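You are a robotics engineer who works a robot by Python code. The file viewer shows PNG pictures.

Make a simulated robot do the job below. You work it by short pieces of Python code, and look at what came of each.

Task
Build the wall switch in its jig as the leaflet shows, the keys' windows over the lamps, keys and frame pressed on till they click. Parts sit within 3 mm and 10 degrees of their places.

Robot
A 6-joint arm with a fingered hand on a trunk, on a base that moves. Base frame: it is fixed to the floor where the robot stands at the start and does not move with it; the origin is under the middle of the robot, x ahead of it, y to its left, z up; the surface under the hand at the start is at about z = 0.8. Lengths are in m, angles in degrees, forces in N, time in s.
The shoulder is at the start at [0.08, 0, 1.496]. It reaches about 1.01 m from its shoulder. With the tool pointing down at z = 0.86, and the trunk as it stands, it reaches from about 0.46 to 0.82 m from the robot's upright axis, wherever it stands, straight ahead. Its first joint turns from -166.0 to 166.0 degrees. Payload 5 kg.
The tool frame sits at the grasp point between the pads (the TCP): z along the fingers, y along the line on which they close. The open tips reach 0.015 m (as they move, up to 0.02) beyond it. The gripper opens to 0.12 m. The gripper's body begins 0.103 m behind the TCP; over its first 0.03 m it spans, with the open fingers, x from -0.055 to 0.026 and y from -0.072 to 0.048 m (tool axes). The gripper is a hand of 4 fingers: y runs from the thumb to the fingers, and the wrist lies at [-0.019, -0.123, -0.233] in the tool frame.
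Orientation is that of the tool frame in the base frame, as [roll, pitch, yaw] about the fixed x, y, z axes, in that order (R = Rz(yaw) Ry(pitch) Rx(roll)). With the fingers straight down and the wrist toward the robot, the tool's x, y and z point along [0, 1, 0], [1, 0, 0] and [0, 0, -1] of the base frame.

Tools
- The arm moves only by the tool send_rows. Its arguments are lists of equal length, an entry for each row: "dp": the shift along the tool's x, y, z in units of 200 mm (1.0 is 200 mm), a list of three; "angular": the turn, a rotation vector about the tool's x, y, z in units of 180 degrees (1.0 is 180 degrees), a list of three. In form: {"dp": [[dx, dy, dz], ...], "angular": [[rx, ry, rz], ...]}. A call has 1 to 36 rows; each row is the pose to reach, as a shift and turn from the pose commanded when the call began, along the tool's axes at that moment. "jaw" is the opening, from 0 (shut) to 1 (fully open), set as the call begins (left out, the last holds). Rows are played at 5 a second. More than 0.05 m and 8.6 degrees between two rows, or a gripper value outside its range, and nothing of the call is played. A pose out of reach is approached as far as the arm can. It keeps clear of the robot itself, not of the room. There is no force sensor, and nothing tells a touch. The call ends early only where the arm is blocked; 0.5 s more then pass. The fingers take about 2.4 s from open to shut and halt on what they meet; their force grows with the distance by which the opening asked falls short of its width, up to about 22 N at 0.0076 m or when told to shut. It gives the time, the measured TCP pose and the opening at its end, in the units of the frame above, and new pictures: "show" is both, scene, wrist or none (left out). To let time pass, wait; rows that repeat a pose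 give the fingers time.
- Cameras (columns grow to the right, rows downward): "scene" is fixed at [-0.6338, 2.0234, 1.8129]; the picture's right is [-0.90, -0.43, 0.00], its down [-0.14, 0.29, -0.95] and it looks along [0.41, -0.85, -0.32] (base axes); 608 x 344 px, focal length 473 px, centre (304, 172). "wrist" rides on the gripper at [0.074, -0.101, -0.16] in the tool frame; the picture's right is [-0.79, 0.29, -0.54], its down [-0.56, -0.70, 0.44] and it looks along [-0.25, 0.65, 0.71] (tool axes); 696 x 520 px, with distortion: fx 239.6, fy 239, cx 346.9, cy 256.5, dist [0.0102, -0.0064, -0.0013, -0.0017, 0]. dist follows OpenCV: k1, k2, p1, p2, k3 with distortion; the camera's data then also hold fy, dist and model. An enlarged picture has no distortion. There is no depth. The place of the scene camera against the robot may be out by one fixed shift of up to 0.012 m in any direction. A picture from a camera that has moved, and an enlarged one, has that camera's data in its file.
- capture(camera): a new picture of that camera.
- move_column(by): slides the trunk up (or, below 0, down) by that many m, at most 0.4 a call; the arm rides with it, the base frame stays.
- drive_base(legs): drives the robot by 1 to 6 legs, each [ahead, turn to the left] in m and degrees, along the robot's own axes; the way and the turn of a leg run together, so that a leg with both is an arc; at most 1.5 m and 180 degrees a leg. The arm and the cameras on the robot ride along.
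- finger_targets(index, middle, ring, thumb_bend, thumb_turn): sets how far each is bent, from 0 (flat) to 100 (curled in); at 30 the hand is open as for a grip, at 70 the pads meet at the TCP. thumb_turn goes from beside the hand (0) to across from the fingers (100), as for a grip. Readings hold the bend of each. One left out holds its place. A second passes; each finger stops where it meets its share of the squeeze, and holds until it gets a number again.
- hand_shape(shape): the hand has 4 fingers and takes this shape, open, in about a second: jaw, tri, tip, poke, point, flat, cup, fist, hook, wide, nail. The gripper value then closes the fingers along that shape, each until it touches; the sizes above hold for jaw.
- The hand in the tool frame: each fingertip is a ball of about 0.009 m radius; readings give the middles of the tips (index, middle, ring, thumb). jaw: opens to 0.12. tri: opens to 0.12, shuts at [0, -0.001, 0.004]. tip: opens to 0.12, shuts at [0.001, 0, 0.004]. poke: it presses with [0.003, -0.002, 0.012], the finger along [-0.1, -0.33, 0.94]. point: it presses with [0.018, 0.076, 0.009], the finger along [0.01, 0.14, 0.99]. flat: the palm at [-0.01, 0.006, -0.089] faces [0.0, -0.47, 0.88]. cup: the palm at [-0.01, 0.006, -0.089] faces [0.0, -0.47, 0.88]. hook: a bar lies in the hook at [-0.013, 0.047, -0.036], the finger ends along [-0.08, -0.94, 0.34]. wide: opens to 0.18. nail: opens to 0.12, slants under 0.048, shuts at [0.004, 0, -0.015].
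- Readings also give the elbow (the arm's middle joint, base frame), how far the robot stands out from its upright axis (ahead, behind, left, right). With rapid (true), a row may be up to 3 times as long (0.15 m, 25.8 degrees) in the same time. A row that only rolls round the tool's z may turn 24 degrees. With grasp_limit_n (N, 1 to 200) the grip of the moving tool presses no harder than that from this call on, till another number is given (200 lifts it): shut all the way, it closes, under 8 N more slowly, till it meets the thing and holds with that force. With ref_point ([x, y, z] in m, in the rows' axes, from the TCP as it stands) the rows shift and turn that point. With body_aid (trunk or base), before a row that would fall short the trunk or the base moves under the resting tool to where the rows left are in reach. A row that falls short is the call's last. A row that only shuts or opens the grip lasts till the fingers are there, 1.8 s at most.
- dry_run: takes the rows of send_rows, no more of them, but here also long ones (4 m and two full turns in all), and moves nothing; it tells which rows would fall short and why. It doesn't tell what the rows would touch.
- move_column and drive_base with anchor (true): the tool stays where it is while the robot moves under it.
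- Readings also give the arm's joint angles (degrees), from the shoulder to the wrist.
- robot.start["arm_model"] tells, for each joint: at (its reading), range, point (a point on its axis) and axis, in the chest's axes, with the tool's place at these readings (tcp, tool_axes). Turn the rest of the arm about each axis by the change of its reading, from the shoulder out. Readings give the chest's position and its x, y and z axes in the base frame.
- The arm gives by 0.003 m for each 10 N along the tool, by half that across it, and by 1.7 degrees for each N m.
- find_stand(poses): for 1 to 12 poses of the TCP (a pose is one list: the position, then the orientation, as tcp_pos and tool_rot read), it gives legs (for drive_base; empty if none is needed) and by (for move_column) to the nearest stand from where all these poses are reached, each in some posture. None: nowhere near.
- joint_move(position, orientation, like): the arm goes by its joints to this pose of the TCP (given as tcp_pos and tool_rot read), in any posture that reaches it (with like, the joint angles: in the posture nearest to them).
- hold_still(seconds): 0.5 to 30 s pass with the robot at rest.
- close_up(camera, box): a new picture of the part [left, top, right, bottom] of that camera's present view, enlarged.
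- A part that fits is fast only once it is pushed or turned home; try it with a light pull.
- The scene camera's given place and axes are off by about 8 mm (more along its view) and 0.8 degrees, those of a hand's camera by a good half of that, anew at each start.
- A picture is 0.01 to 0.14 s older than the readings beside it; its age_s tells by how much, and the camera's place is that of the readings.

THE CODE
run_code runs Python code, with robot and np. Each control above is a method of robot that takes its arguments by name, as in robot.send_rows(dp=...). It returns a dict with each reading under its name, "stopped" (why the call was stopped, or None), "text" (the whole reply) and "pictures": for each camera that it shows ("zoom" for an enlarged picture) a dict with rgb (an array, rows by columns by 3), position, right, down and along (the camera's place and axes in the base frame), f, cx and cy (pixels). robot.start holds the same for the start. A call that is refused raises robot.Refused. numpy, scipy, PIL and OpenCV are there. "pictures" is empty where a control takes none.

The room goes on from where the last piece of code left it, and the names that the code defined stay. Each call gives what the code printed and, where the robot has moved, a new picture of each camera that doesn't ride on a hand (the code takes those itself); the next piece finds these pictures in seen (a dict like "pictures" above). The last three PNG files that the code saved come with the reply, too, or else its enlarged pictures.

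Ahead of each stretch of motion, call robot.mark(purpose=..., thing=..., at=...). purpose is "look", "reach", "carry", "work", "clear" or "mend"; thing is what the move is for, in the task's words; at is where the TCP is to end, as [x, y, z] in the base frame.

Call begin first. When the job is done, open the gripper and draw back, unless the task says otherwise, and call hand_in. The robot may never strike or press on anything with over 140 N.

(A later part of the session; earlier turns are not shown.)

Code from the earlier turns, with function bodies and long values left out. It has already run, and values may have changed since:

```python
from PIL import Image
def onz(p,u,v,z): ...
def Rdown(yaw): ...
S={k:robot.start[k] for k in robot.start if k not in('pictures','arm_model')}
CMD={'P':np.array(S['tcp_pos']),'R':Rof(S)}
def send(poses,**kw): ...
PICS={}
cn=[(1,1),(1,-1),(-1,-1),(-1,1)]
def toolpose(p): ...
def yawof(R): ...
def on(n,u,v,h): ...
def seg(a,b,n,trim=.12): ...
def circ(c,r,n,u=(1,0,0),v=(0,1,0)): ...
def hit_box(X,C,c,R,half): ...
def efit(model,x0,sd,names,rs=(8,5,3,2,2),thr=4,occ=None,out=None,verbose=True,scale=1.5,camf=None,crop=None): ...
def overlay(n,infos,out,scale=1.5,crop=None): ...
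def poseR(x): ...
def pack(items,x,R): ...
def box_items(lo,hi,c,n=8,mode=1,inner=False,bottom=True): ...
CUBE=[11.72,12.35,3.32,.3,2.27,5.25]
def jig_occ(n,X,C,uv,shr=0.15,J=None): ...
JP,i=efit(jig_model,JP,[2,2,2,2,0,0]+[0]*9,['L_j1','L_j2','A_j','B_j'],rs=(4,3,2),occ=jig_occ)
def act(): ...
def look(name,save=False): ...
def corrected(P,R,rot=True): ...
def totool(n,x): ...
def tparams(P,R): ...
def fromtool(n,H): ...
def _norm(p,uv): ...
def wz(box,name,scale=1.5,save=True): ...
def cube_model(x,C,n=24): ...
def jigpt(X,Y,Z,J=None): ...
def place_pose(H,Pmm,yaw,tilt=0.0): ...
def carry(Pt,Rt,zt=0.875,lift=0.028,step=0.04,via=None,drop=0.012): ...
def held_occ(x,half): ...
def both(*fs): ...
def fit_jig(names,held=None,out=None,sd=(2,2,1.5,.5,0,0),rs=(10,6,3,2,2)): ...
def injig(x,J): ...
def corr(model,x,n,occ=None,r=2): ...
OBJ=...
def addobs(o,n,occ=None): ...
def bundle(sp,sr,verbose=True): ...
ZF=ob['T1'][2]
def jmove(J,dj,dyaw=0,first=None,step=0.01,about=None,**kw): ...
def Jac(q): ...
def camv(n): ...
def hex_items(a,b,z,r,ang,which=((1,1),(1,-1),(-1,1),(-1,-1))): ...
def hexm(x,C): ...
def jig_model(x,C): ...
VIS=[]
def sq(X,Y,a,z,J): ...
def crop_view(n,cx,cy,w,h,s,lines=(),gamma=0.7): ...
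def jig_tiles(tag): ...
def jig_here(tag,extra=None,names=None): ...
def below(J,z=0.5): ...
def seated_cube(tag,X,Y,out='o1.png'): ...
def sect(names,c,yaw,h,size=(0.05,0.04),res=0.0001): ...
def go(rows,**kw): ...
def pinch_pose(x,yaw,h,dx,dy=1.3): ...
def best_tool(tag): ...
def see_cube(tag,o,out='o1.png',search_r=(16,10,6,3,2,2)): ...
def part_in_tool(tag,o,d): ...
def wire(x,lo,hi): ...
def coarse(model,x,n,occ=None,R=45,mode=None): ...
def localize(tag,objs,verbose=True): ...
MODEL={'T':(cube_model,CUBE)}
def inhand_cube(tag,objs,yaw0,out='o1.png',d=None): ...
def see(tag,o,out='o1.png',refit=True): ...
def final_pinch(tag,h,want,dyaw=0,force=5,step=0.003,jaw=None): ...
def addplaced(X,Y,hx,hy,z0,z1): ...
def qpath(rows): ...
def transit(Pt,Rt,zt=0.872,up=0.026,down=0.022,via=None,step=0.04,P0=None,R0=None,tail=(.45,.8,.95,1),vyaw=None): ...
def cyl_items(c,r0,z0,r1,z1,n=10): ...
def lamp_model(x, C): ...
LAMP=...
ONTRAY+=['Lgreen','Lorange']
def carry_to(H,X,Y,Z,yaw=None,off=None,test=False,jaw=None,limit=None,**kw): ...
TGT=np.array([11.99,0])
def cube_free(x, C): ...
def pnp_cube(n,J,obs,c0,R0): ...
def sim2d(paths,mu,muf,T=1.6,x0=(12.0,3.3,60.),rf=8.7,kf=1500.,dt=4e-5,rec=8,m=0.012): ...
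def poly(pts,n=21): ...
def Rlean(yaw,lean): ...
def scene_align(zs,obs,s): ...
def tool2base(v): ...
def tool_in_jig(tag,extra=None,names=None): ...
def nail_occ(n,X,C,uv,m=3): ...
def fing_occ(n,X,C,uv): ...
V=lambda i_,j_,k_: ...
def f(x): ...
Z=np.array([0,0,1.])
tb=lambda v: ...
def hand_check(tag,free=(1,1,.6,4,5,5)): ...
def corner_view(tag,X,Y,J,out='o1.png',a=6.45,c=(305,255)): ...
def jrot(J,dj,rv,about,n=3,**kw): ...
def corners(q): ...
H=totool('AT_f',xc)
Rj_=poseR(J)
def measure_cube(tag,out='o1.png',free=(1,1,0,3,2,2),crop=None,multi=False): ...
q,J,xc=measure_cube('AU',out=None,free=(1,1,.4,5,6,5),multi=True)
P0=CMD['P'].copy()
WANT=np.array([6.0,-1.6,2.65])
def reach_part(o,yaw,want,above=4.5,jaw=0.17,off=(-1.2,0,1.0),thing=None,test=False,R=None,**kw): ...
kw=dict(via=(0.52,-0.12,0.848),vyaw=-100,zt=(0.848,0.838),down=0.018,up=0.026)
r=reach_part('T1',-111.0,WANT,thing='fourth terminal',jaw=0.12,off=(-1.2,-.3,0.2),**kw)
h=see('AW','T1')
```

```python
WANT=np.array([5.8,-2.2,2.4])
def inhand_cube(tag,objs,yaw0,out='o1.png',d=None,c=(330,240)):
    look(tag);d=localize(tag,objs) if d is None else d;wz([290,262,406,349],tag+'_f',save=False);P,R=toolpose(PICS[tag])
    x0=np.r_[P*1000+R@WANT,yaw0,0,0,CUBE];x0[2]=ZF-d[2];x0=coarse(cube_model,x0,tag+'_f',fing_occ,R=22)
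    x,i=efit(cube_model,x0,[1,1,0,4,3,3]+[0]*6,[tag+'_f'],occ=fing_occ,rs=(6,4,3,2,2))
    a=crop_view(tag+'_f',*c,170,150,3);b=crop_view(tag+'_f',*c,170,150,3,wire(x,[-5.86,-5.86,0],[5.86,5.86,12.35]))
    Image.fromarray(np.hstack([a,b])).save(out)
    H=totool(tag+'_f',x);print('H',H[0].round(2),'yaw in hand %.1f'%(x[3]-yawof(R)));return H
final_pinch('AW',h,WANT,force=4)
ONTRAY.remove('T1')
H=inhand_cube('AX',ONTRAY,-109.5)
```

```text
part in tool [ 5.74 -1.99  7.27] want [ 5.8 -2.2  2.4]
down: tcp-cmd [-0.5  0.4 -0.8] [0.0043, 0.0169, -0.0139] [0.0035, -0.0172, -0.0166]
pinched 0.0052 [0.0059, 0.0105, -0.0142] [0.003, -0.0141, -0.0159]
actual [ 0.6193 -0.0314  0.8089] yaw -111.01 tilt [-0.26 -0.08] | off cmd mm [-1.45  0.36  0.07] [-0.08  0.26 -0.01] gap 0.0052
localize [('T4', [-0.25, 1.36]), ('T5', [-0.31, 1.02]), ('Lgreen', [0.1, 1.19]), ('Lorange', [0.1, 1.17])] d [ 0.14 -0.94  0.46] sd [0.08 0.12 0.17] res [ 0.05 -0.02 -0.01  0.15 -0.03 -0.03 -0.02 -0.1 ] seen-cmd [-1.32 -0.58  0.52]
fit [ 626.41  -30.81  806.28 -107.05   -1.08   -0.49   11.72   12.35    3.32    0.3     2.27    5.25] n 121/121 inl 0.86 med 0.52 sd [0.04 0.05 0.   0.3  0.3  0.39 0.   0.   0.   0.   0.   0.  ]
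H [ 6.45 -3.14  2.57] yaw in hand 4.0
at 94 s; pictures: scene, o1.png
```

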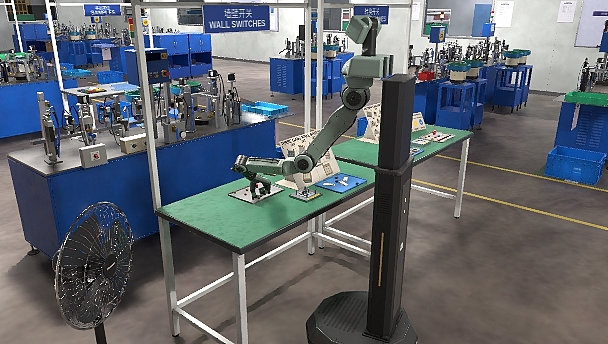

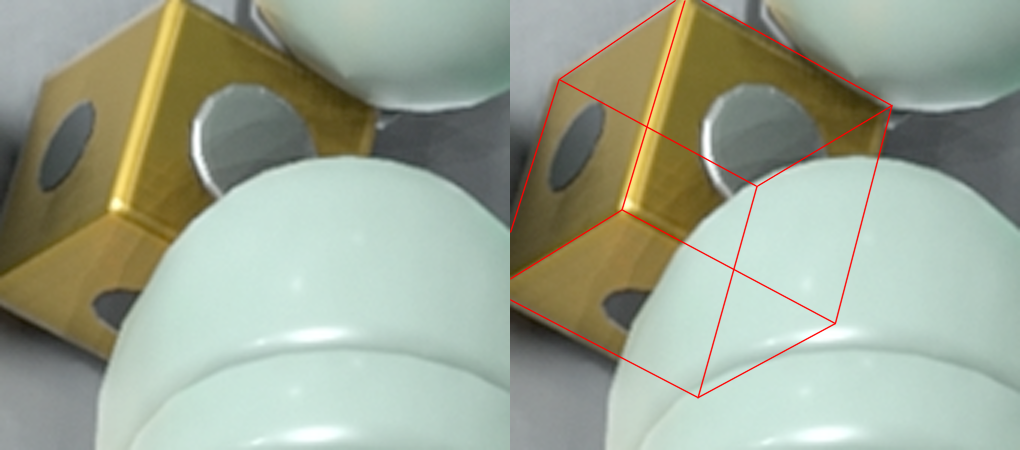

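```python
TGT=np.array([-11.99,23.92]);OFF_J=np.array([-1.8,-0.3,1.4])
robot.mark(purpose='carry',thing='terminal to the front pocket of L1',at=place_pose(H,jigpt(*TGT,-2.5),JP[3]-90)[0].tolist())
r=carry_to(H,TGT[0]-.3,TGT[1],5,zt=(.84,.855),via=(0.51,-0.10,0.852),vyaw=-103,up=0.018,step=0.038);print(r['fingertips'][0],r['fingertips'][3],r['finger_gap'])
q,J,xc=measure_cube('AY',free=(1,1,.3,4,5,5),multi=True);print(corners(q))
```

```text
[0.0047, 0.011, -0.0144] [0.003, -0.0141, -0.0159] 0.0046
actual [ 0.4042 -0.1591  0.8248] yaw -108.66 tilt [-0.06 -0.09] | off cmd mm [-0.27  1.52  1.1 ] [-0.09  0.06  0.16] gap 0.0046
cube inl 0.86 n 100, jig inl 0.92 n 358 in hand [ 5.92 -3.68  2.52] [0.0047, 0.011, -0.0144] [0.003, -0.0141, -0.0159] 
PART IN JIG [-12.44  25.34   4.42 -90.65  -6.67  -1.12] tool seen - cmd [-1.26  0.45  0.78]
[[ -6.68  19.41   3.85]
 [-18.32  19.56   5.22]
 [-18.2   31.28   4.99]
 [ -6.56  31.13   3.63]]
at 97 s; pictures: scene, o1.png
```

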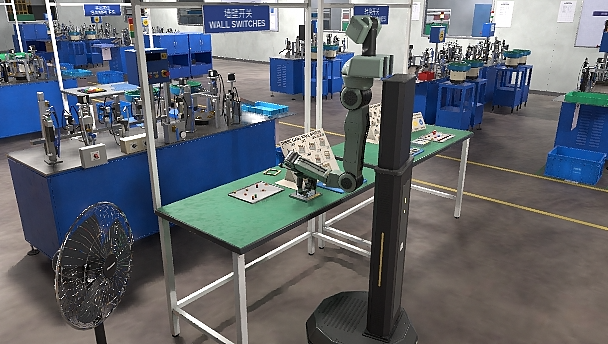

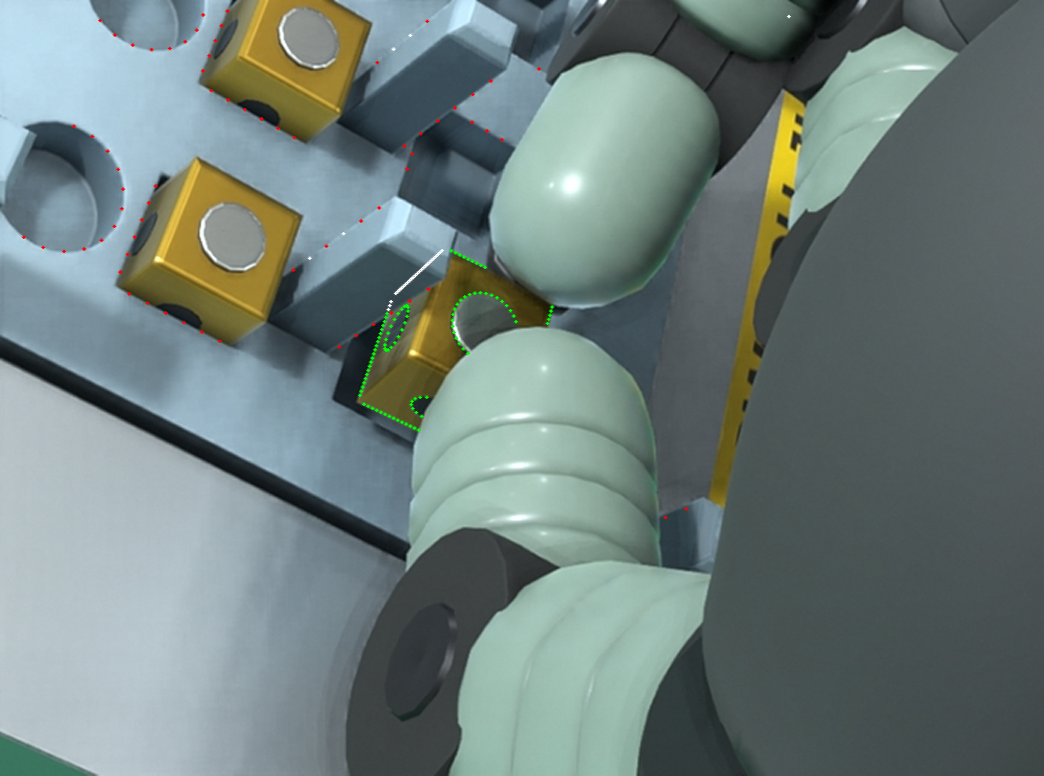

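```python
H=totool('AY_f',xc)
MEAN_OFF=np.array([-1.8,-0.3,1.4])
def nudge(q,J,tgt,rv=(0,0,0),k=0.6,n=3,**kw):
    e=poseR(JP).T@((VIS[-1][1]-VIS[-1][2])-MEAN_OFF)     # present arm error beyond the usual, expected to fade
    dj=np.array(tgt)-q[:3]+k*e;print('nudge',dj.round(2));return jrot(J,dj,rv,H[0],n=n,**kw)
def post_occ(J): return lambda n,X,C,uv: jig_occ(n,X,C,uv,J=J)
r=nudge(q,J,[TGT[0],TGT[1]+.1,1.2],(0,-5,0.5))
q,J,xc=measure_cube('AZ',out=None,free=(1,1,.3,4,5,5),multi=True);corner_view('AZ',*TGT,J,c=(290,235));print(corners(q))
```

```text
nudge [ 0.65 -0.81 -3.59]
actual [ 0.4028 -0.161   0.8204] yaw -108.38 tilt [ 4.74 -1.4 ] | off cmd mm [-1.99  0.52  0.86] [-0.15  0.1  -0.05] gap 0.0046
cube inl 0.97 n 64, jig inl 0.85 n 345 in hand [ 5.73 -3.66  2.57] [0.0047, 0.011, -0.0144] [0.003, -0.0141, -0.0159] 
PART IN JIG [-12.35  23.6    0.07 -90.62  -2.45  -0.99] tool seen - cmd [-1.86 -0.35  0.1 ]
[[ -6.56  17.68  -0.08]
 [-18.27  17.81   0.42]
 [-18.15  29.53   0.21]
 [ -6.44  29.4   -0.29]]
at 98 s; pictures: scene, o1.png
```

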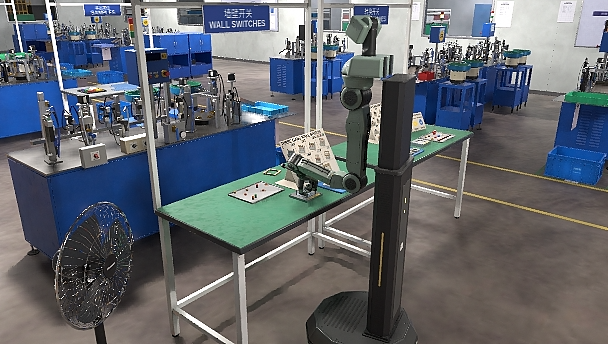

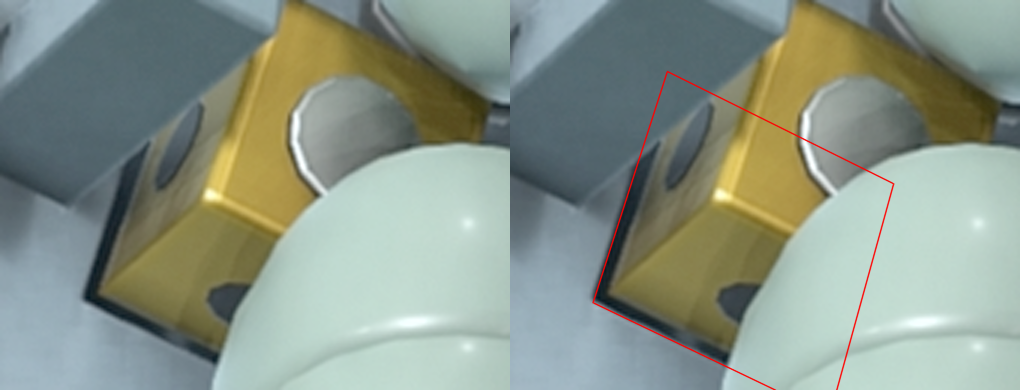

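```python
H=totool('AZ_f',xc);P0=CMD['P'].copy();Rj_=poseR(J)
r=send([(P0+Rj_@np.array(v)/1000,CMD['R']) for v in((.25,.25,-.6),(.3,.3,-2),(.3,.3,-3.3))])
q,J,xc=measure_cube('BA',out=None,free=(1,1,.5,4,5,5));corner_view('BA',*TGT,J,c=(290,235))
def release_cube(tag,jaw=0.12,thing=''):
    robot.mark(purpose='clear',thing=thing,at=(CMD['P']+[0,0,.04]).tolist())
    r=send([(CMD['P'],CMD['R'])],jaw=jaw);look(tag);wz([290,262,406,349],tag+'_f',save=False)
    addplaced(*TGT,5.9,5.9,0,7);return seated_cube(tag,*TGT,out='o2.png')
if q[2]<-1.5 and abs(q[4])<8 and abs(q[5])<8: release_cube('BB',thing='terminal in the front pocket of L1')
```

```text
actual [ 0.4028 -0.1608  0.8172] yaw -108.39 tilt [ 4.7  -1.31] | off cmd mm [-2.29  0.57  0.91] [-0.06  0.14 -0.06] gap 0.0046
cube inl 0.86 n 56, jig inl 0.83 n 348 in hand [ 5.55 -3.6   2.55] [0.0047, 0.011, -0.0144] [0.003, -0.0141, -0.0159] 
PART IN JIG [-12.    23.96  -2.83 -90.54  -3.57  -1.4 ] tool seen - cmd [-1.6  -0.31  0.48]
actual [ 0.4028 -0.1607  0.8173] yaw -108.36 tilt [ 4.71 -1.29] | off cmd mm [-2.32  0.67  1.07] [-0.05  0.13 -0.03] gap 0.0137
seated: [-12.26  23.69  -6.2  -91.69  -0.57   0.08] n 69 inl 0.81 jig inl 0.84
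tool seen - cmd [-1.61 -0.22  0.66] tool in jig [-18.01  20.82  -0.61]
at 100 s; pictures: scene, o1.png, o2.png
```

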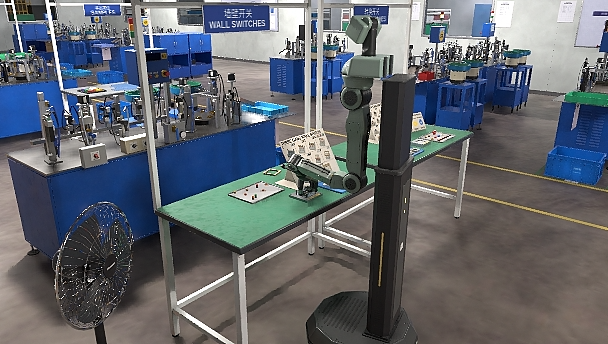

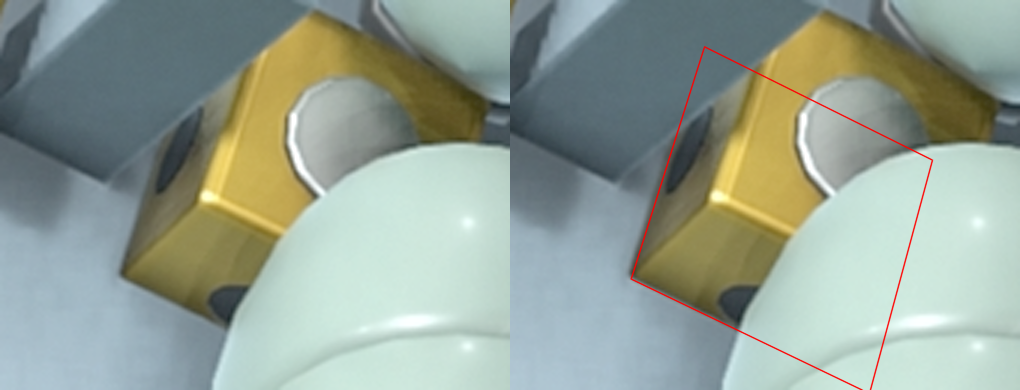

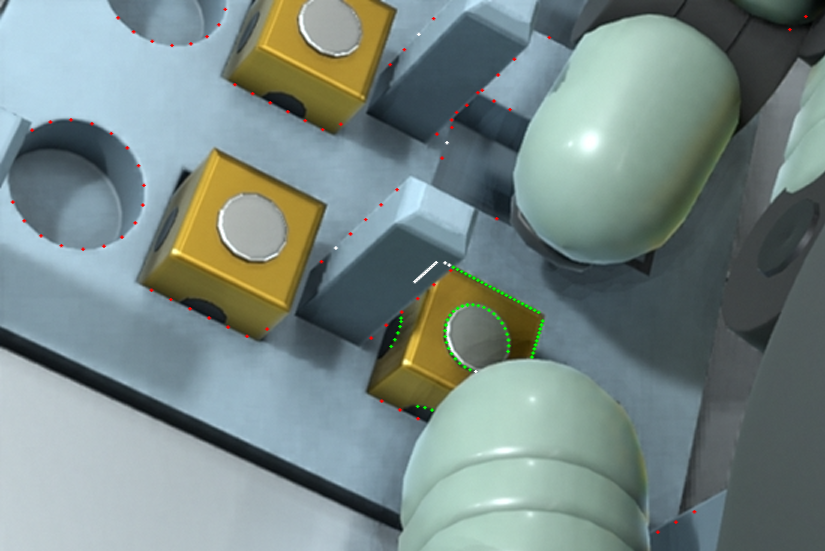

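```python
def bridge_model(x,C):  # block hx, hy, h; tab hx, hy, t; hole hx, hy; disc x, r, up
    R=poseR(x);c=R.T@(C-x[:3]);bx,by,h,tx,ty,t,hx,hy,dx,dr,du=x[6:17];it=[]
    it+=box_items([-bx,-by,0],[bx,by,h],c,n=10,mode=0,inner=True)
    for s_ in(-1,1):
        lo,hi=sorted([s_*bx,s_*tx]);tb=box_items([lo,-ty,0],[hi,ty,t],c,n=8,mode=0)
        it+=[(i[0],0,i[2] and np.abs(i[0][0][:,0]).max()>bx+.1) for i in tb]
        it.append((circ([s_*dx,0,t+du],dr,20),1,True))
    q=[[sx*hx,sy*hy,h] for sx,sy in cn];it+=[(seg(q[k],q[(k+1)%4],8),0,True) for k in range(4)]
    X=np.vstack([i[0][0] for i in it]);Xw,Tn,md,vis=pack(it,x,R)
    hid=hit_box(X,c,np.array([0,0,h/2]),np.eye(3),np.array([bx,by,h/2])-.05)|hit_box(X,c,np.array([0,0,t/2]),np.eye(3),np.array([tx,ty,t/2])-.05)
    hid|=(abs(X[:,1])<ty)&(X[:,2]<t)&(abs(abs(X[:,0])-bx)<.01)
    return Xw,Tn,md,vis&~hid
t_=on('B_b',*(311,414),(ZF+8)/1000);print([ (on('B_b',u,v,(ZF+8.5)/1000)*1000).round(1) for u,v in((311,414),(418,455),(377,570),(263,529),(326,445),(386,467),(364,534),(302,511))])
BR=[6.5,6.0,8.5,17.0,4.6,2,3.9,2.9,12.3,2.9,.2]
x,i=efit(bridge_model,np.r_[724.5,-47.0,ZF,-45,0,0,BR],[2,2,0,3,0,0,1,1,1.5,1,1,1,.6,.6,.5,.5,0],['A_b','s_b','Z_b1','B_b'],rs=(9,6,4,3,2,2),camf=camv,out='o1.png',scale=3,crop=40)
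BR=list(x[6:]);OBJ['B1']=x[:4].copy();MODEL['B']=(bridge_model,BR)
for o,x0_,ns in(('B2',[666.5,-139,ZF,27],['s_c','M_b2']),('B3',[692,-229,ZF,-27],['L_b','M_b3'])):
    x=np.r_[x0_,0,0,BR];x=coarse(bridge_model,x,ns[-1],R=70)
    x,i=efit(bridge_model,x,[3,3,0,5,0,0]+[0]*11,ns,rs=(9,6,4,3,2,2),camf=camv,out='o_%s.png'%o,scale=2,crop=40);OBJ[o]=x[:4].copy()
x=coarse(lamp_model,np.r_[onz(camv('M'),180,228,(ZF+2)/1000)[:2]*1000,ZF,0,0,0,LAMP],'M_b3',R=40)
x,i=efit(lamp_model,x,[3,3,0,0,0,0]+[0]*6,['A_c','B_r','M_b3'],rs=(9,6,4,3,2,2),camf=camv);OBJ['Lred']=x[:4].copy()
```

```text
[array([732.6, -47.1, 815.2]), array([724.7, -55.2, 815.2]), array([715. , -45.5, 815.2]), array([723. , -37.3, 815.2]), array([729. , -47. , 815.2]), array([724.7, -51.5, 815.2]), array([718.9, -46. , 815.2]), array([723.4, -41.6, 815.2])]
fit [724.33 -47.2  806.74 -44.61   0.     0.     6.88   5.75   6.59  16.67   4.16   1.38   4.07   3.13  12.49   2.74   0.2 ] n 858/859 inl 0.85 med 0.38 sd [0.01 0.02 0.   0.04 0.   0.   0.02 0.01 0.05 0.02 0.01 0.05 0.02 0.02 0.02 0.01 0.  ]
fit [ 665.38 -142.07  806.74   28.58    0.      0.      6.88    5.75    6.59   16.67    4.16    1.38    4.07    3.13   12.49    2.74    0.2 ] n 233/434 inl 0.76 med 0.51 sd [0.02 0.02 0.   0.09 0.   0.   0.   0.   0.   0.   0.   0.   0.   0.   0.   0.   0.  ]
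fit [ 694.07 -230.33  806.74  -30.59    0.      0.      6.88    5.75    6.59   16.67    4.16    1.38    4.07    3.13   12.49    2.74    0.2 ] n 384/412 inl 0.67 med 0.75 sd [0.01 0.01 0.   0.07 0.   0.   0.   0.   0.   0.   0.   0.   0.   0.   0.   0.   0.  ]
fit [ 721.03 -170.23  806.74    0.      0.      0.      5.95    7.62    5.97   16.      4.86   19.74] n 284/287 inl 0.88 med 0.45 sd [0.01 0.02 0.   0.   0.   0.   0.   0.   0.   0.   0.   0.  ]
at 100 s; pictures: o1.png, o_B2.png, o_B3.png
```

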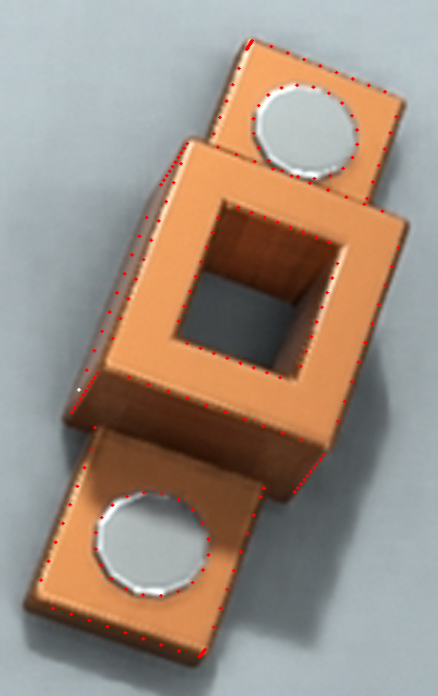

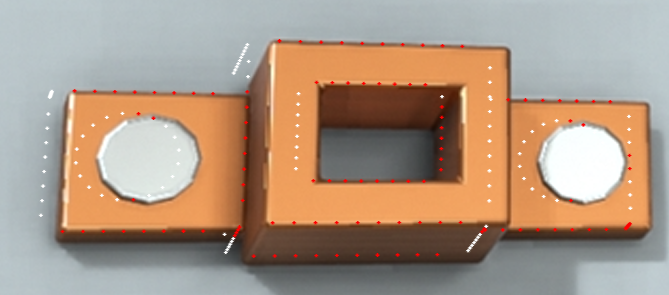

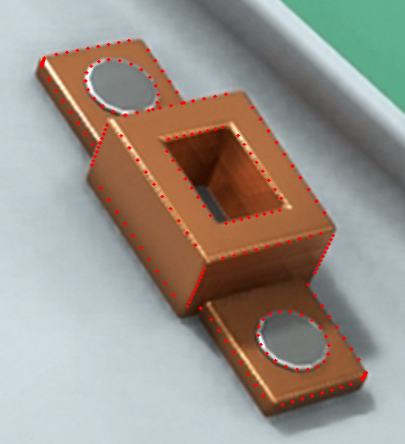

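```python
b0=list(BR);b0[2]=7.8;b0[5]=2.2
x,i=efit(bridge_model,np.r_[OBJ['B1'][:2],ZF-.6,OBJ['B1'][3],0,0,b0],[2,2,1,3,0,0,1,1,1.5,1,1,1,.6,.6,.5,.5,0],['A_b','s_b','Z_b1','B_b'],rs=(5,4,3,2,2),camf=camv,out='o1.png',scale=2,crop=30)
BR=list(x[6:]);OBJ['B1']=x[:4].copy();MODEL['B']=(bridge_model,BR);zb=x[2]
for o,x0_,ns in(('B2',[664.2,-142.7,zb,28.5],['s_c','Z_b2','M_b2']),('B3',[694.07,-230.33,zb,-30.6],['L_b','Z_b2','M_b3'])):
    x=np.r_[x0_,0,0,BR]
    x,i=efit(bridge_model,x,[3,3,0,5,0,0]+[0]*11,ns,rs=(8,6,4,3,2,2),camf=camv,out='o_%s.png'%o,scale=1.5,crop=30);OBJ[o]=x[:4].copy()
```

```text
fit [724.3  -47.15 807.22 -44.59   0.     0.     6.82   5.75   6.16  16.73   4.21   0.95   4.06   3.13  12.47   2.74   0.2 ] n 848/860 inl 0.87 med 0.37 sd [0.01 0.02 0.08 0.04 0.   0.   0.02 0.01 0.08 0.02 0.01 0.09 0.02 0.02 0.02 0.01 0.  ]
fit [ 664.36 -142.48  807.22   28.75    0.      0.      6.82    5.75    6.16   16.73    4.21    0.95    4.06    3.13   12.47    2.74    0.2 ] n 597/641 inl 0.71 med 0.46 sd [0.01 0.01 0.   0.07 0.   0.   0.   0.   0.   0.   0.   0.   0.   0.   0.   0.   0.  ]
fit [ 694.04 -230.32  807.22  -30.49    0.      0.      6.82    5.75    6.16   16.73    4.21    0.95    4.06    3.13   12.47    2.74    0.2 ] n 516/628 inl 0.67 med 0.72 sd [0.01 0.01 0.   0.07 0.   0.   0.   0.   0.   0.   0.   0.   0.   0.   0.   0.   0.  ]
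at 100 s; pictures: o1.png, o_B2.png, o_B3.png
```

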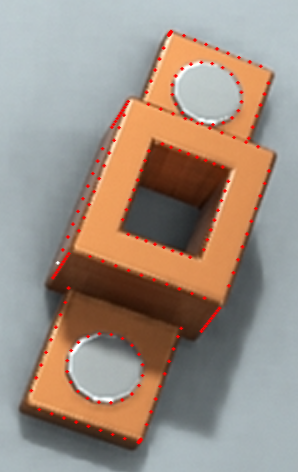

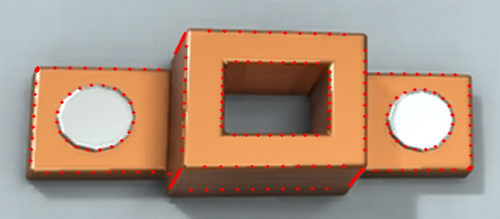

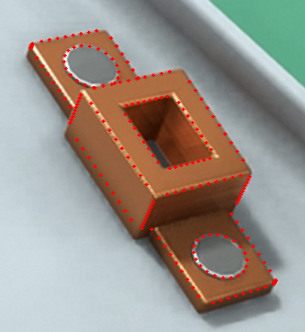

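```python
import inspect
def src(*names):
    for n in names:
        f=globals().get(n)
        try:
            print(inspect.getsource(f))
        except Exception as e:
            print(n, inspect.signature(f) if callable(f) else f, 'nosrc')
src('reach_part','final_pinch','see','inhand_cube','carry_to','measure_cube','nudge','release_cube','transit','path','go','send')
```

```text
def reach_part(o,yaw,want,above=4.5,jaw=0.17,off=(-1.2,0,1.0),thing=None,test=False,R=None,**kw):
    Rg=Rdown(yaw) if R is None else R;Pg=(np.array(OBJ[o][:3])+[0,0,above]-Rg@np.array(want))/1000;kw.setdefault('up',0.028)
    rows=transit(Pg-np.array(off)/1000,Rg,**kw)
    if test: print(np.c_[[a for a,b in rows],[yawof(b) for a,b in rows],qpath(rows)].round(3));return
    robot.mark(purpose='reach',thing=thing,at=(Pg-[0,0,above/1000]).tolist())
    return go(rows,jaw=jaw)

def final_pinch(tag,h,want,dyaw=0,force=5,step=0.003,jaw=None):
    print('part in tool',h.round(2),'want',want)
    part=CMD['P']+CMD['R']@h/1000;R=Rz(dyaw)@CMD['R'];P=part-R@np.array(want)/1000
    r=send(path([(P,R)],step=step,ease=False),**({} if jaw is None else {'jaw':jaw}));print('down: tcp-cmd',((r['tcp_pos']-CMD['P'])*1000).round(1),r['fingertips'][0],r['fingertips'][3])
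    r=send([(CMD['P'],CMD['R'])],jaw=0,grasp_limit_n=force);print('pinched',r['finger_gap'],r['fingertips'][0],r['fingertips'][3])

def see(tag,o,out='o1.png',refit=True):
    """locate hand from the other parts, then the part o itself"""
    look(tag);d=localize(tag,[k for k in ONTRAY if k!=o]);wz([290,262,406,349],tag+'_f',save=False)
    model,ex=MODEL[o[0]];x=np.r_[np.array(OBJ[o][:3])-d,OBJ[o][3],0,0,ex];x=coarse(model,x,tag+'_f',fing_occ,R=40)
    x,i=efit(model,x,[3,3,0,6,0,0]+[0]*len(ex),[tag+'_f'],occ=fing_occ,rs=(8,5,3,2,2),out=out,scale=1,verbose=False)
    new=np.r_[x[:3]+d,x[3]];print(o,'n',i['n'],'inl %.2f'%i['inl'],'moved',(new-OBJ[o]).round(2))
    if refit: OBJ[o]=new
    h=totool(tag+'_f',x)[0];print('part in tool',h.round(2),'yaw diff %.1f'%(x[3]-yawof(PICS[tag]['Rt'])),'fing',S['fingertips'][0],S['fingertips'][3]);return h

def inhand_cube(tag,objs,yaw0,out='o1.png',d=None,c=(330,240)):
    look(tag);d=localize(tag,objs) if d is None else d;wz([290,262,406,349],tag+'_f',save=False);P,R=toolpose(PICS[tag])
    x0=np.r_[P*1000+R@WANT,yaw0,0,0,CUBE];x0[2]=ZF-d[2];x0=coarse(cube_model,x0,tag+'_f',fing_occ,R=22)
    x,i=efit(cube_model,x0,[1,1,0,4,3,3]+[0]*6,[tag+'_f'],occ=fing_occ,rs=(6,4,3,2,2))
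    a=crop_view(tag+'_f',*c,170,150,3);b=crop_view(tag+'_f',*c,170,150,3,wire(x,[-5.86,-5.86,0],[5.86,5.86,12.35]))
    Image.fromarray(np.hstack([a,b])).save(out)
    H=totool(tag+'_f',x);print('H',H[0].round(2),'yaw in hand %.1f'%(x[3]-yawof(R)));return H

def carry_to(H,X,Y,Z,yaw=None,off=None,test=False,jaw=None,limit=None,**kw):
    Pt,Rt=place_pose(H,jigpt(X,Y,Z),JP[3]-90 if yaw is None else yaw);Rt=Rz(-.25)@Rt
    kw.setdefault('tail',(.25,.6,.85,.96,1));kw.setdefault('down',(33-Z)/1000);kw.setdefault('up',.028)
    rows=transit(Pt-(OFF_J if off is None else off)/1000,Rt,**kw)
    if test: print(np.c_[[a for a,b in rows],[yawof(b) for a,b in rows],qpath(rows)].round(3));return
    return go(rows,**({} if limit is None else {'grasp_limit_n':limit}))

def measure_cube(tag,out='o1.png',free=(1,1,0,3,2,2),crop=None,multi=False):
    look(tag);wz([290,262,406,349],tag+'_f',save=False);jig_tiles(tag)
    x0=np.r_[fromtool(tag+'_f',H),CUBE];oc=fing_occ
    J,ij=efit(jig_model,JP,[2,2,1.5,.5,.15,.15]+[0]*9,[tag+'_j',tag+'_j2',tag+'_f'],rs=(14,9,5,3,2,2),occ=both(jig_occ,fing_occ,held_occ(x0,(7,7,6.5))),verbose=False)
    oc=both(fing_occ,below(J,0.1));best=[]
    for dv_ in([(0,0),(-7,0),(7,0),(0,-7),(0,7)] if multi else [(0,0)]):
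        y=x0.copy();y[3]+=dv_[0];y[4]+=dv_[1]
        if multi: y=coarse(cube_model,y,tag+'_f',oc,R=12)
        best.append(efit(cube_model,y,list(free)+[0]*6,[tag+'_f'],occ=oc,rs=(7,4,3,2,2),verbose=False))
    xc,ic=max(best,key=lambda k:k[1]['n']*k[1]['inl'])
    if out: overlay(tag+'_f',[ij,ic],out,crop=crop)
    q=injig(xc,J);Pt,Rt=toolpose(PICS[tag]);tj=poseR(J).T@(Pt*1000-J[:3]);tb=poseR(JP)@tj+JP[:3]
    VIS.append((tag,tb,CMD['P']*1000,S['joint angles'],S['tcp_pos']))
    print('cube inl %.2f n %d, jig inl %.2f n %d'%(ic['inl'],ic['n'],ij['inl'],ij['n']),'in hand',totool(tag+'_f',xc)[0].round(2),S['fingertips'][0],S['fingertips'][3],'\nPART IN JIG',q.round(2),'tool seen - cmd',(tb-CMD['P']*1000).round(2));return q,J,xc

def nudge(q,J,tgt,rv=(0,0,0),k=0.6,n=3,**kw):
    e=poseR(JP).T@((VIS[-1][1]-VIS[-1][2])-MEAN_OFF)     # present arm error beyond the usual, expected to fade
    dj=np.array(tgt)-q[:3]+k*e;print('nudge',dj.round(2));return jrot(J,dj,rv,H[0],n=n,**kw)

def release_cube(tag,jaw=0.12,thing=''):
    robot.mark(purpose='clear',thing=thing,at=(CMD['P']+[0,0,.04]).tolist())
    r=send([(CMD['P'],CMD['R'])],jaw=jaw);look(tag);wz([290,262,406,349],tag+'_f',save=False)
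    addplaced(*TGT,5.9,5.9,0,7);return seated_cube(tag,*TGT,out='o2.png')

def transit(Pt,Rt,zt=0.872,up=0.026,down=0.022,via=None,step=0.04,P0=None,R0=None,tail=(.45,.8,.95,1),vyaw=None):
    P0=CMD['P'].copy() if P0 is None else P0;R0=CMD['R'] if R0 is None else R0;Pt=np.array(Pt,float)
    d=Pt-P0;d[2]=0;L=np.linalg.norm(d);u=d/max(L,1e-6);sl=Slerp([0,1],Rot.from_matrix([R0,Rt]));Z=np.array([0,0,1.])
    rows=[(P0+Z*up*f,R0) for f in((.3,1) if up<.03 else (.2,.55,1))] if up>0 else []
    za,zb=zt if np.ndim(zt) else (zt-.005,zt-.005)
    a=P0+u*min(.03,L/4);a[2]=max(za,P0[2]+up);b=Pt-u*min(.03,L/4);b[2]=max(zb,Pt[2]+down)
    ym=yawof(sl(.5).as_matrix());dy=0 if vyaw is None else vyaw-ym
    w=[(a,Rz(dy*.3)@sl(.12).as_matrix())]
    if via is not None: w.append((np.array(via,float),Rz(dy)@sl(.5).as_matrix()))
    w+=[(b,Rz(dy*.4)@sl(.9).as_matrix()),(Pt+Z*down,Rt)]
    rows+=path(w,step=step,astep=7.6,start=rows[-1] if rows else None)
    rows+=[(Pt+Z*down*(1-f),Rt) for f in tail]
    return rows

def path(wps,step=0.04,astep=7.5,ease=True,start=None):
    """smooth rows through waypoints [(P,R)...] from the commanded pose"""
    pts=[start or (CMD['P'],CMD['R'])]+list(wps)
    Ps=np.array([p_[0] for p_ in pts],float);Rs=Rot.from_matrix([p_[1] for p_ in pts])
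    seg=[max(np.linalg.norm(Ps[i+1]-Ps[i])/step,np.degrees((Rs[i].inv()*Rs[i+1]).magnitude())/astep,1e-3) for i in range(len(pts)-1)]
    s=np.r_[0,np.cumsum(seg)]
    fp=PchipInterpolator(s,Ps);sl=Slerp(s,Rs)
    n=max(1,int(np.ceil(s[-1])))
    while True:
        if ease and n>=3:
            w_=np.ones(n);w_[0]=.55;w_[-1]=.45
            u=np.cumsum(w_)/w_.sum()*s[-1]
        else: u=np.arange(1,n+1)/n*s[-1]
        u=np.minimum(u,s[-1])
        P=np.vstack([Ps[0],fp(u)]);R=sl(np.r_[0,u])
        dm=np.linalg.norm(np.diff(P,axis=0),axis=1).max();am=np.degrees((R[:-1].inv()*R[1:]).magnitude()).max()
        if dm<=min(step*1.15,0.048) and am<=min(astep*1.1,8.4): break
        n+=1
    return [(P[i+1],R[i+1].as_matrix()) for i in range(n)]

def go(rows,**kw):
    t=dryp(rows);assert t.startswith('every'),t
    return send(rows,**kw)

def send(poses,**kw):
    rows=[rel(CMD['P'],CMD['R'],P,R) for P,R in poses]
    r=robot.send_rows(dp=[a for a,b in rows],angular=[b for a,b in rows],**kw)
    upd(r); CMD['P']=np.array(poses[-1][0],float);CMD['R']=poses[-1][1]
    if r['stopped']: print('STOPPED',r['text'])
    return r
at 100 s; pictures: none, as the robot has not moved
```

```python
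for yaw in(-50.25-1.5,-140.25-1.5):
    print(yaw)
    reach_part('T5',yaw,WANT,jaw=0.12,test=True,up=0.028,zt=(.855,.845))
```

```text
-51.75
[[   0.405   -0.161    0.825 -108.326    5.864   -7.079  110.886  -38.139 -104.474   94.485    0.   ]
 [   0.405   -0.161    0.844 -108.326    5.863   -6.643  113.788  -38.726 -107.088   92.329    0.   ]
 [   0.423   -0.156    0.853 -104.079    4.784   -5.122  113.682  -38.935 -106.562   88.673    0.   ]
 [   0.458   -0.146    0.855  -97.991    2.956   -1.871  110.66   -38.754 -104.59    84.869    0.   ]
 [   0.495   -0.135    0.855  -92.703    1.362    1.865  106.441  -38.368 -102.369   82.03     0.   ]
 [   0.534   -0.123    0.854  -87.414    0.036    5.864  101.576  -37.806  -99.71    79.226    0.   ]
 [   0.574   -0.111    0.853  -82.124   -1.041   10.091   96.046  -37.086  -96.582   76.478    0.   ]
 [   0.614   -0.099    0.852  -76.834   -1.897   14.532   89.816  -36.244  -92.959   73.801    0.   ]
 [   0.655   -0.087    0.851  -71.544   -2.557   19.195   82.825  -35.323  -88.81    71.211    0.   ]
 [   0.695   -0.075    0.849  -66.254   -3.045   24.122   74.956  -34.381  -84.084   68.729    0.   ]
 [   0.735   -0.064    0.847  -60.964   -3.383   29.413   65.983  -33.498  -78.679   66.409    0.   ]
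 [   0.773   -0.052    0.842  -55.025   -3.506   35.152   55.304  -32.647  -71.82    63.856    0.   ]
 [   0.789   -0.047    0.835  -51.75    -3.442   38.104   48.803  -32.38   -67.285   62.718    0.   ]
 [   0.789   -0.047    0.825  -51.75    -3.442   38.542   46.308  -32.864  -65.553   63.928    0.   ]
 [   0.789   -0.047    0.817  -51.75    -3.442   38.967   44.2    -33.295  -64.142   64.943    0.   ]
 [   0.789   -0.047    0.814  -51.75    -3.442   39.174   43.244  -33.497  -63.517   65.401    0.   ]
 [   0.789   -0.047    0.813  -51.75    -3.442   39.248   42.918  -33.567  -63.306   65.558    0.   ]]
-141.75
[[   0.405   -0.161    0.825 -108.326    5.864   -7.079  110.886  -38.139 -104.474   94.485    0.   ]
 [   0.405   -0.161    0.844 -108.326    5.863   -6.643  113.788  -38.726 -107.088   92.329    0.   ]
 [   0.425   -0.155    0.853 -111.129    4.561   -2.603  111.319  -39.172 -111.097   94.289    0.   ]
 [   0.462   -0.143    0.855 -114.697    2.601    3.833  104.404  -38.952 -114.453   98.765    0.   ]
 [   0.5     -0.131    0.855 -117.791    1.219    9.734   96.379  -37.97  -115.     103.662    6.053]
 [   0.539   -0.118    0.854 -120.885    0.035   16.215   86.909  -36.513 -115.     109.05    10.374]
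 [   0.578   -0.106    0.853 -123.979   -1.036   23.626   75.712  -34.528 -115.     114.957    8.839]
 [   0.617   -0.093    0.852 -127.073   -1.972   31.603   63.37   -31.986 -114.803  121.221    0.   ]
 [   0.657   -0.081    0.851 -130.167   -2.605   41.347   45.585  -28.854 -110.089  128.889    0.   ]
 [   0.695   -0.068    0.849 -133.26    -3.085   58.102   11.925  -25.26   -95.951  139.807    7.786]
 [   0.733   -0.056    0.847 -136.352   -3.408   59.223   11.925  -23.373  -94.659  142.2     39.587]
 [   0.771   -0.044    0.842 -139.833   -3.608   60.052   11.929  -21.263  -93.095  144.979   72.25 ]
 [   0.787   -0.039    0.835 -141.75    -3.62    60.081   11.926  -20.101  -91.976  146.592   88.647]
 [   0.787   -0.039    0.825 -141.75    -3.596   59.427   11.929  -20.052  -90.997  146.8     91.809]
 [   0.787   -0.039    0.817 -141.75    -3.578   58.923   11.927  -20.016  -90.23   146.961   94.327]
 [   0.787   -0.039    0.814 -141.75    -3.569   58.708   11.924  -20.001  -89.9    147.029   95.422]
 [   0.787   -0.039    0.813 -141.75    -3.567   58.636   11.926  -19.997  -89.791  147.051   95.788]]
at 100 s; pictures: none, as the robot has not moved
```

```python
ONTRAY[:]=['T4','T5','Lgreen','Lorange','B1','B2','Lred']
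r=reach_part('T5',-51.75,WANT,jaw=0.12,thing='terminal',up=0.028,zt=(.855,.845))
h=see('t5a','T5')
```

```text
actual [ 0.7893 -0.0455  0.8126] yaw -51.60 tilt [-0.08 -0.32] | off cmd mm [ 0.13  1.89 -0.07] [-0.32  0.08  0.15] gap 0.0137
localize [('Lgreen', [0.3, 1.16]), ('B2', [0.62, 1.88])] d [ 0.23 -0.56  0.92] sd [0.25 0.34 0.3 ] res [ 0.2   0.07 -0.2  -0.07] seen-cmd [0.36 1.33 0.85]
T5 n 148 inl 0.78 moved [ 0.29  0.19  0.   -0.39]
part in tool [ 4.13 -2.1   6.72] yaw diff 1.0 fing [0.0045, 0.017, -0.0142] [0.0032, -0.0174, -0.016]
at 104 s; pictures: scene, o1.png
```

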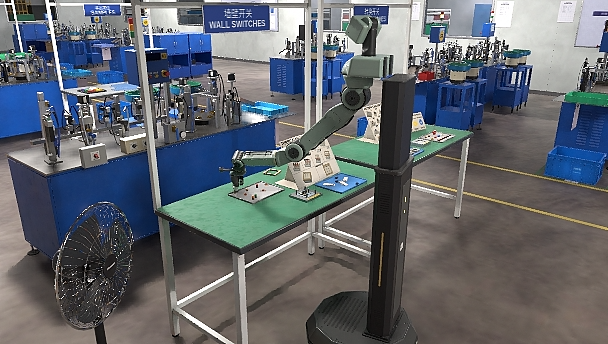

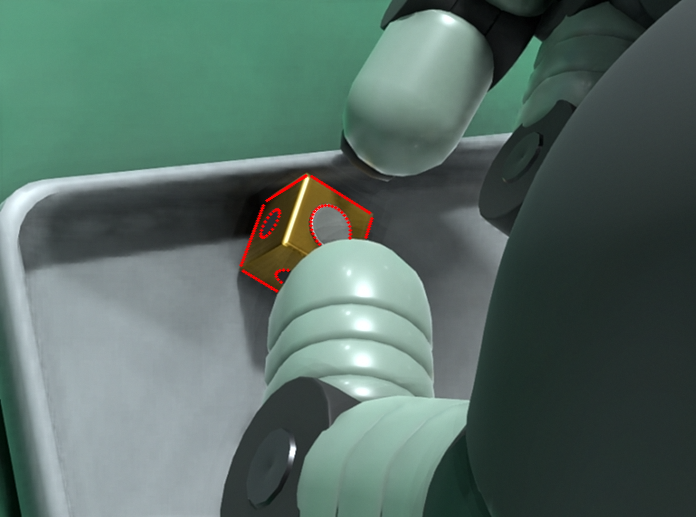

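```python
final_pinch('t5a',h,WANT,force=4)
ONTRAY.remove('T5')
H=inhand_cube('t5b',ONTRAY,OBJ['T5'][3])
```

```text
part in tool [ 4.13 -2.1   6.72] want [ 5.8 -2.2  2.4]
down: tcp-cmd [-1.4  1.  -0.6] [0.0045, 0.017, -0.0142] [0.0032, -0.0174, -0.016]
pinched 0.0045 [0.0051, 0.0105, -0.0141] [0.0027, -0.0137, -0.0154]
actual [ 0.785  -0.0466  0.8092] yaw -51.61 tilt [-0.06 -0.35] | off cmd mm [-2.89  1.9   0.84] [-0.35  0.06  0.14] gap 0.0045
localize [('Lgreen', [-1.88, 1.29])] d [ 1.84 -1.32 -0.05] sd [0.63 0.6  0.78] res [ 0.01 -0.  ] seen-cmd [-1.05  0.58  0.79]
fit [788.39 -39.02 806.79 -48.01  -0.52   0.67  11.72  12.35   3.32   0.3    2.27   5.25] n 127/127 inl 0.87 med 0.39 sd [0.03 0.04 0.   0.3  0.25 0.35 0.   0.   0.   0.   0.   0.  ]
H [ 7.34 -3.83  2.33] yaw in hand 3.6
at 106 s; pictures: scene, o1.png
```

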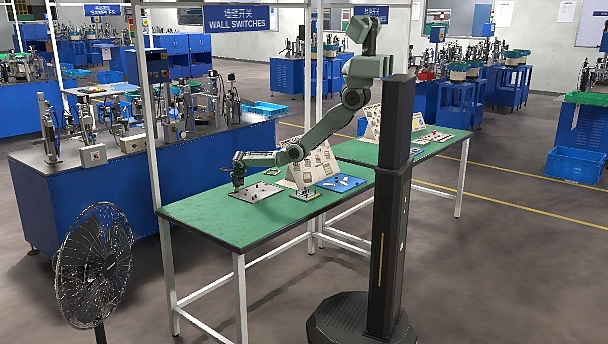

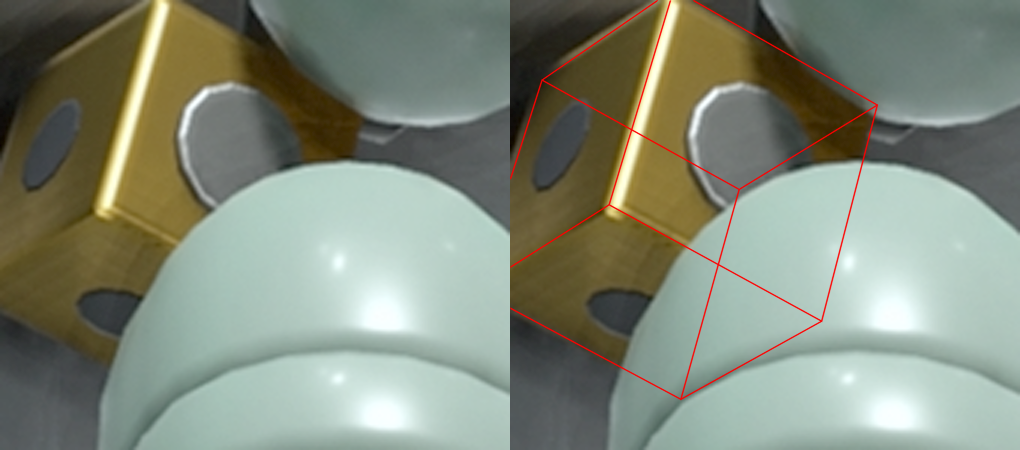

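```python
TGT=np.array([-11.99,0.0])
robot.mark(purpose='carry',thing='terminal',at=(place_pose(H,jigpt(*TGT,-3),JP[3]-90)[0]).tolist())
P0=CMD['P'].copy();R0=CMD['R'].copy()
r=send([(P0+[0,0,z],R0) for z in(.005,.012,.020)])
look('t5c');wz([280,255,396,342],'t5c_f',save=False)
x0=np.r_[fromtool('t5c_f',H),CUBE]
x,i=efit(cube_model,x0,[1,1,.3,4,5,5]+[0]*6,['t5c_f'],occ=fing_occ,rs=(7,4,3,2,2),out='o1.png',crop=30)
print(totool('t5c_f',x)[0],S['fingertips'],S['finger_gap'])
```

```text
actual [ 0.7858 -0.0477  0.8297] yaw -51.65 tilt [ 0.01 -0.36] | off cmd mm [-2.06  0.78  1.36] [-0.36 -0.01  0.1 ] gap 0.0042
fit [788.88 -40.39 827.13 -45.97  -2.01   0.29  11.72  12.35   3.32   0.3    2.27   5.25] n 134/135 inl 0.97 med 0.17 sd [0.03 0.16 0.24 0.25 0.2  0.28 0.   0.   0.   0.   0.   0.  ]
[ 6.9223 -3.846   2.5111] [[0.0051, 0.0105, -0.0141], [-0.0109, -0.0039, -0.0641], [-0.033, -0.0056, -0.0737], [0.0024, -0.0145, -0.0162]] 0.0042
at 107 s; pictures: scene, o1.png
```

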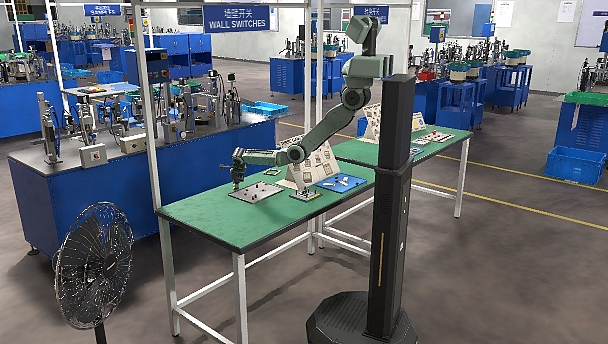

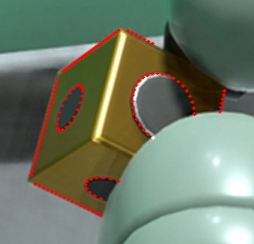

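```python
H=totool('t5c_f',x)
carry_to(H,TGT[0]-.3,TGT[1],5,zt=(.842,.855),up=0,test=True)
```

```text
[[   0.771   -0.054    0.838  -56.153   -3.475   35.416   54.322  -33.066  -72.063   65.064    0.   ]
 [   0.736   -0.067    0.844  -62.464   -3.294   30.685   63.557  -33.954  -79.199   67.771    0.   ]
 [   0.699   -0.08     0.847  -67.934   -2.801   25.98    71.879  -34.765  -84.979   69.836    0.   ]
 [   0.659   -0.093    0.85   -73.405   -2.088   21.474   79.414  -35.63   -90.158   71.928    0.   ]
 [   0.619   -0.107    0.851  -78.876   -1.123   17.113   86.284  -36.489  -94.78    74.014    0.   ]
 [   0.578   -0.121    0.853  -84.346    0.13    12.877   92.546  -37.295  -98.853   76.079    0.   ]
 [   0.536   -0.136    0.854  -89.817    1.711    8.773   98.219  -38.007 -102.376   78.113    0.   ]
 [   0.495   -0.15     0.855  -95.287    3.663    4.822  103.301  -38.592 -105.343   80.102    0.   ]
 [   0.454   -0.164    0.855 -100.758    6.028    1.068  107.781  -39.031 -107.754   82.021    0.   ]
 [   0.415   -0.178    0.854 -106.95     8.832   -2.238  111.307  -39.332 -109.95    84.499    0.   ]
 [   0.398   -0.184    0.852 -110.552   10.268   -3.461  112.157  -39.354 -110.961   86.443    0.   ]
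 [   0.398   -0.184    0.845 -110.552   10.268   -3.661  111.169  -39.073 -110.04    87.245    0.   ]
 [   0.398   -0.184    0.835 -110.552   10.268   -3.907  109.755  -38.706 -108.748   88.35     0.   ]
 [   0.398   -0.184    0.828 -110.552   10.268   -4.057  108.724  -38.462 -107.824   89.126    0.   ]
 [   0.398   -0.184    0.825 -110.552   10.268   -4.117  108.264  -38.359 -107.417   89.465    0.   ]
 [   0.398   -0.184    0.824 -110.552   10.268   -4.138  108.096  -38.323 -107.269   89.587    0.   ]]
at 107 s; pictures: none, as the robot has not moved
```

```python
r=carry_to(H,TGT[0]-.3,TGT[1],5,zt=(.842,.855),up=0)
q,J,xc=measure_cube('t5d',free=(1,1,.3,4,5,5),multi=True)
```

```text
actual [ 0.3964 -0.1846  0.8245] yaw -110.37 tilt [-0.18 -0.31] | off cmd mm [-1.38 -0.59  0.86] [-0.31  0.18  0.18] gap 0.0041
cube inl 0.81 n 91, jig inl 0.93 n 360 in hand [ 7.09 -4.32  2.65] [0.0051, 0.0105, -0.0141] [0.0024, -0.0145, -0.0162] 
PART IN JIG [-11.62  -0.3    3.18 -89.92  -1.76   1.94] tool seen - cmd [-1.54 -1.13 -0.24]
at 110 s; pictures: scene, o1.png
```

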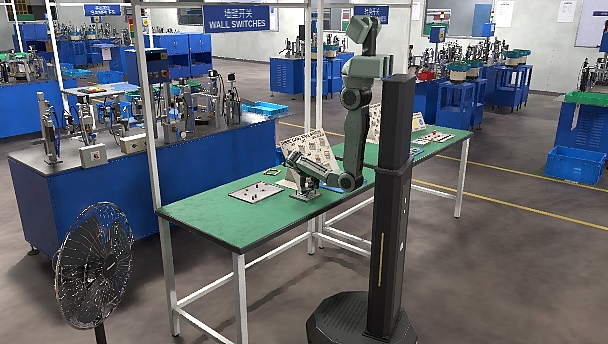

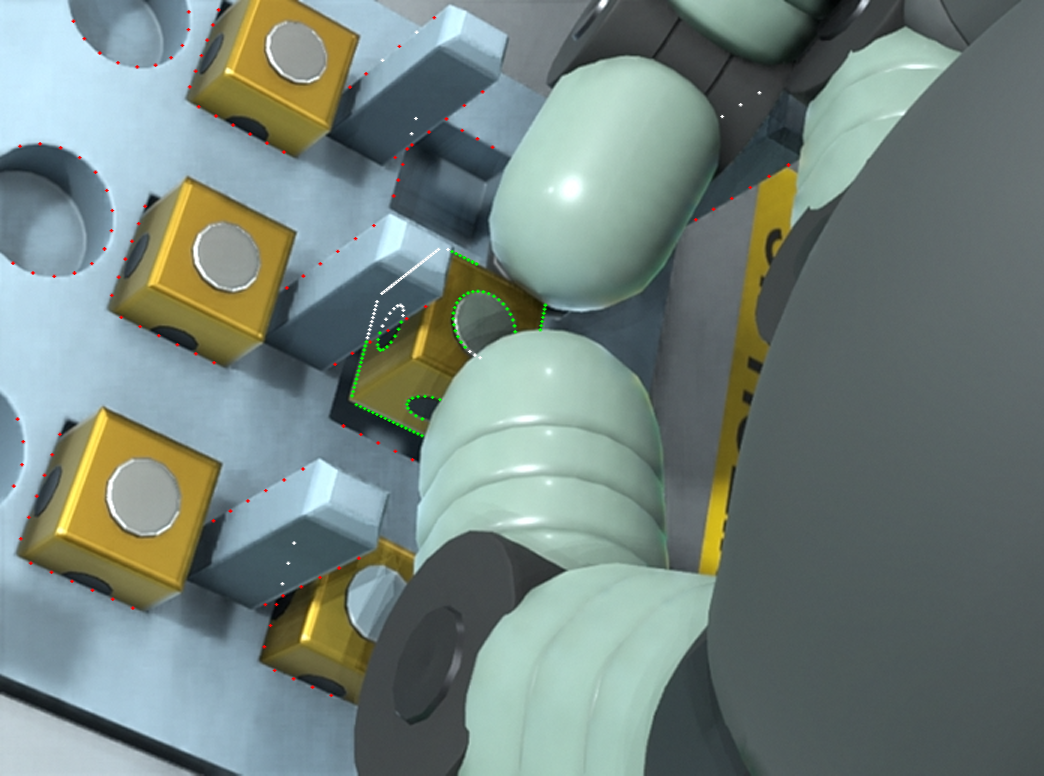

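```python
H=totool('t5d_f',xc)
r=nudge(q,J,[TGT[0],TGT[1]+.1,1.4],(0,0,0),k=0.3,n=2)
q,J,xc=measure_cube('t5e',free=(1,1,.3,4,5,5),out='o2.png')
corner_view('t5e',*TGT,J,c=(290,235))
```

```text
nudge [-0.23  0.18 -2.27]
actual [ 0.3962 -0.1827  0.8218] yaw -110.40 tilt [-0.16 -0.26] | off cmd mm [-1.39  1.09  0.42] [-0.26  0.16  0.15] gap 0.004
cube inl 0.81 n 93, jig inl 0.91 n 325 in hand [ 7.14 -3.89  2.65] [0.0051, 0.0105, -0.0141] [0.0031, -0.0141, -0.0159] 
PART IN JIG [-12.17   0.06   1.1  -89.43  -1.85  -0.31] tool seen - cmd [-1.71 -0.46 -0.06]
at 111 s; pictures: scene, o2.png, o1.png
```

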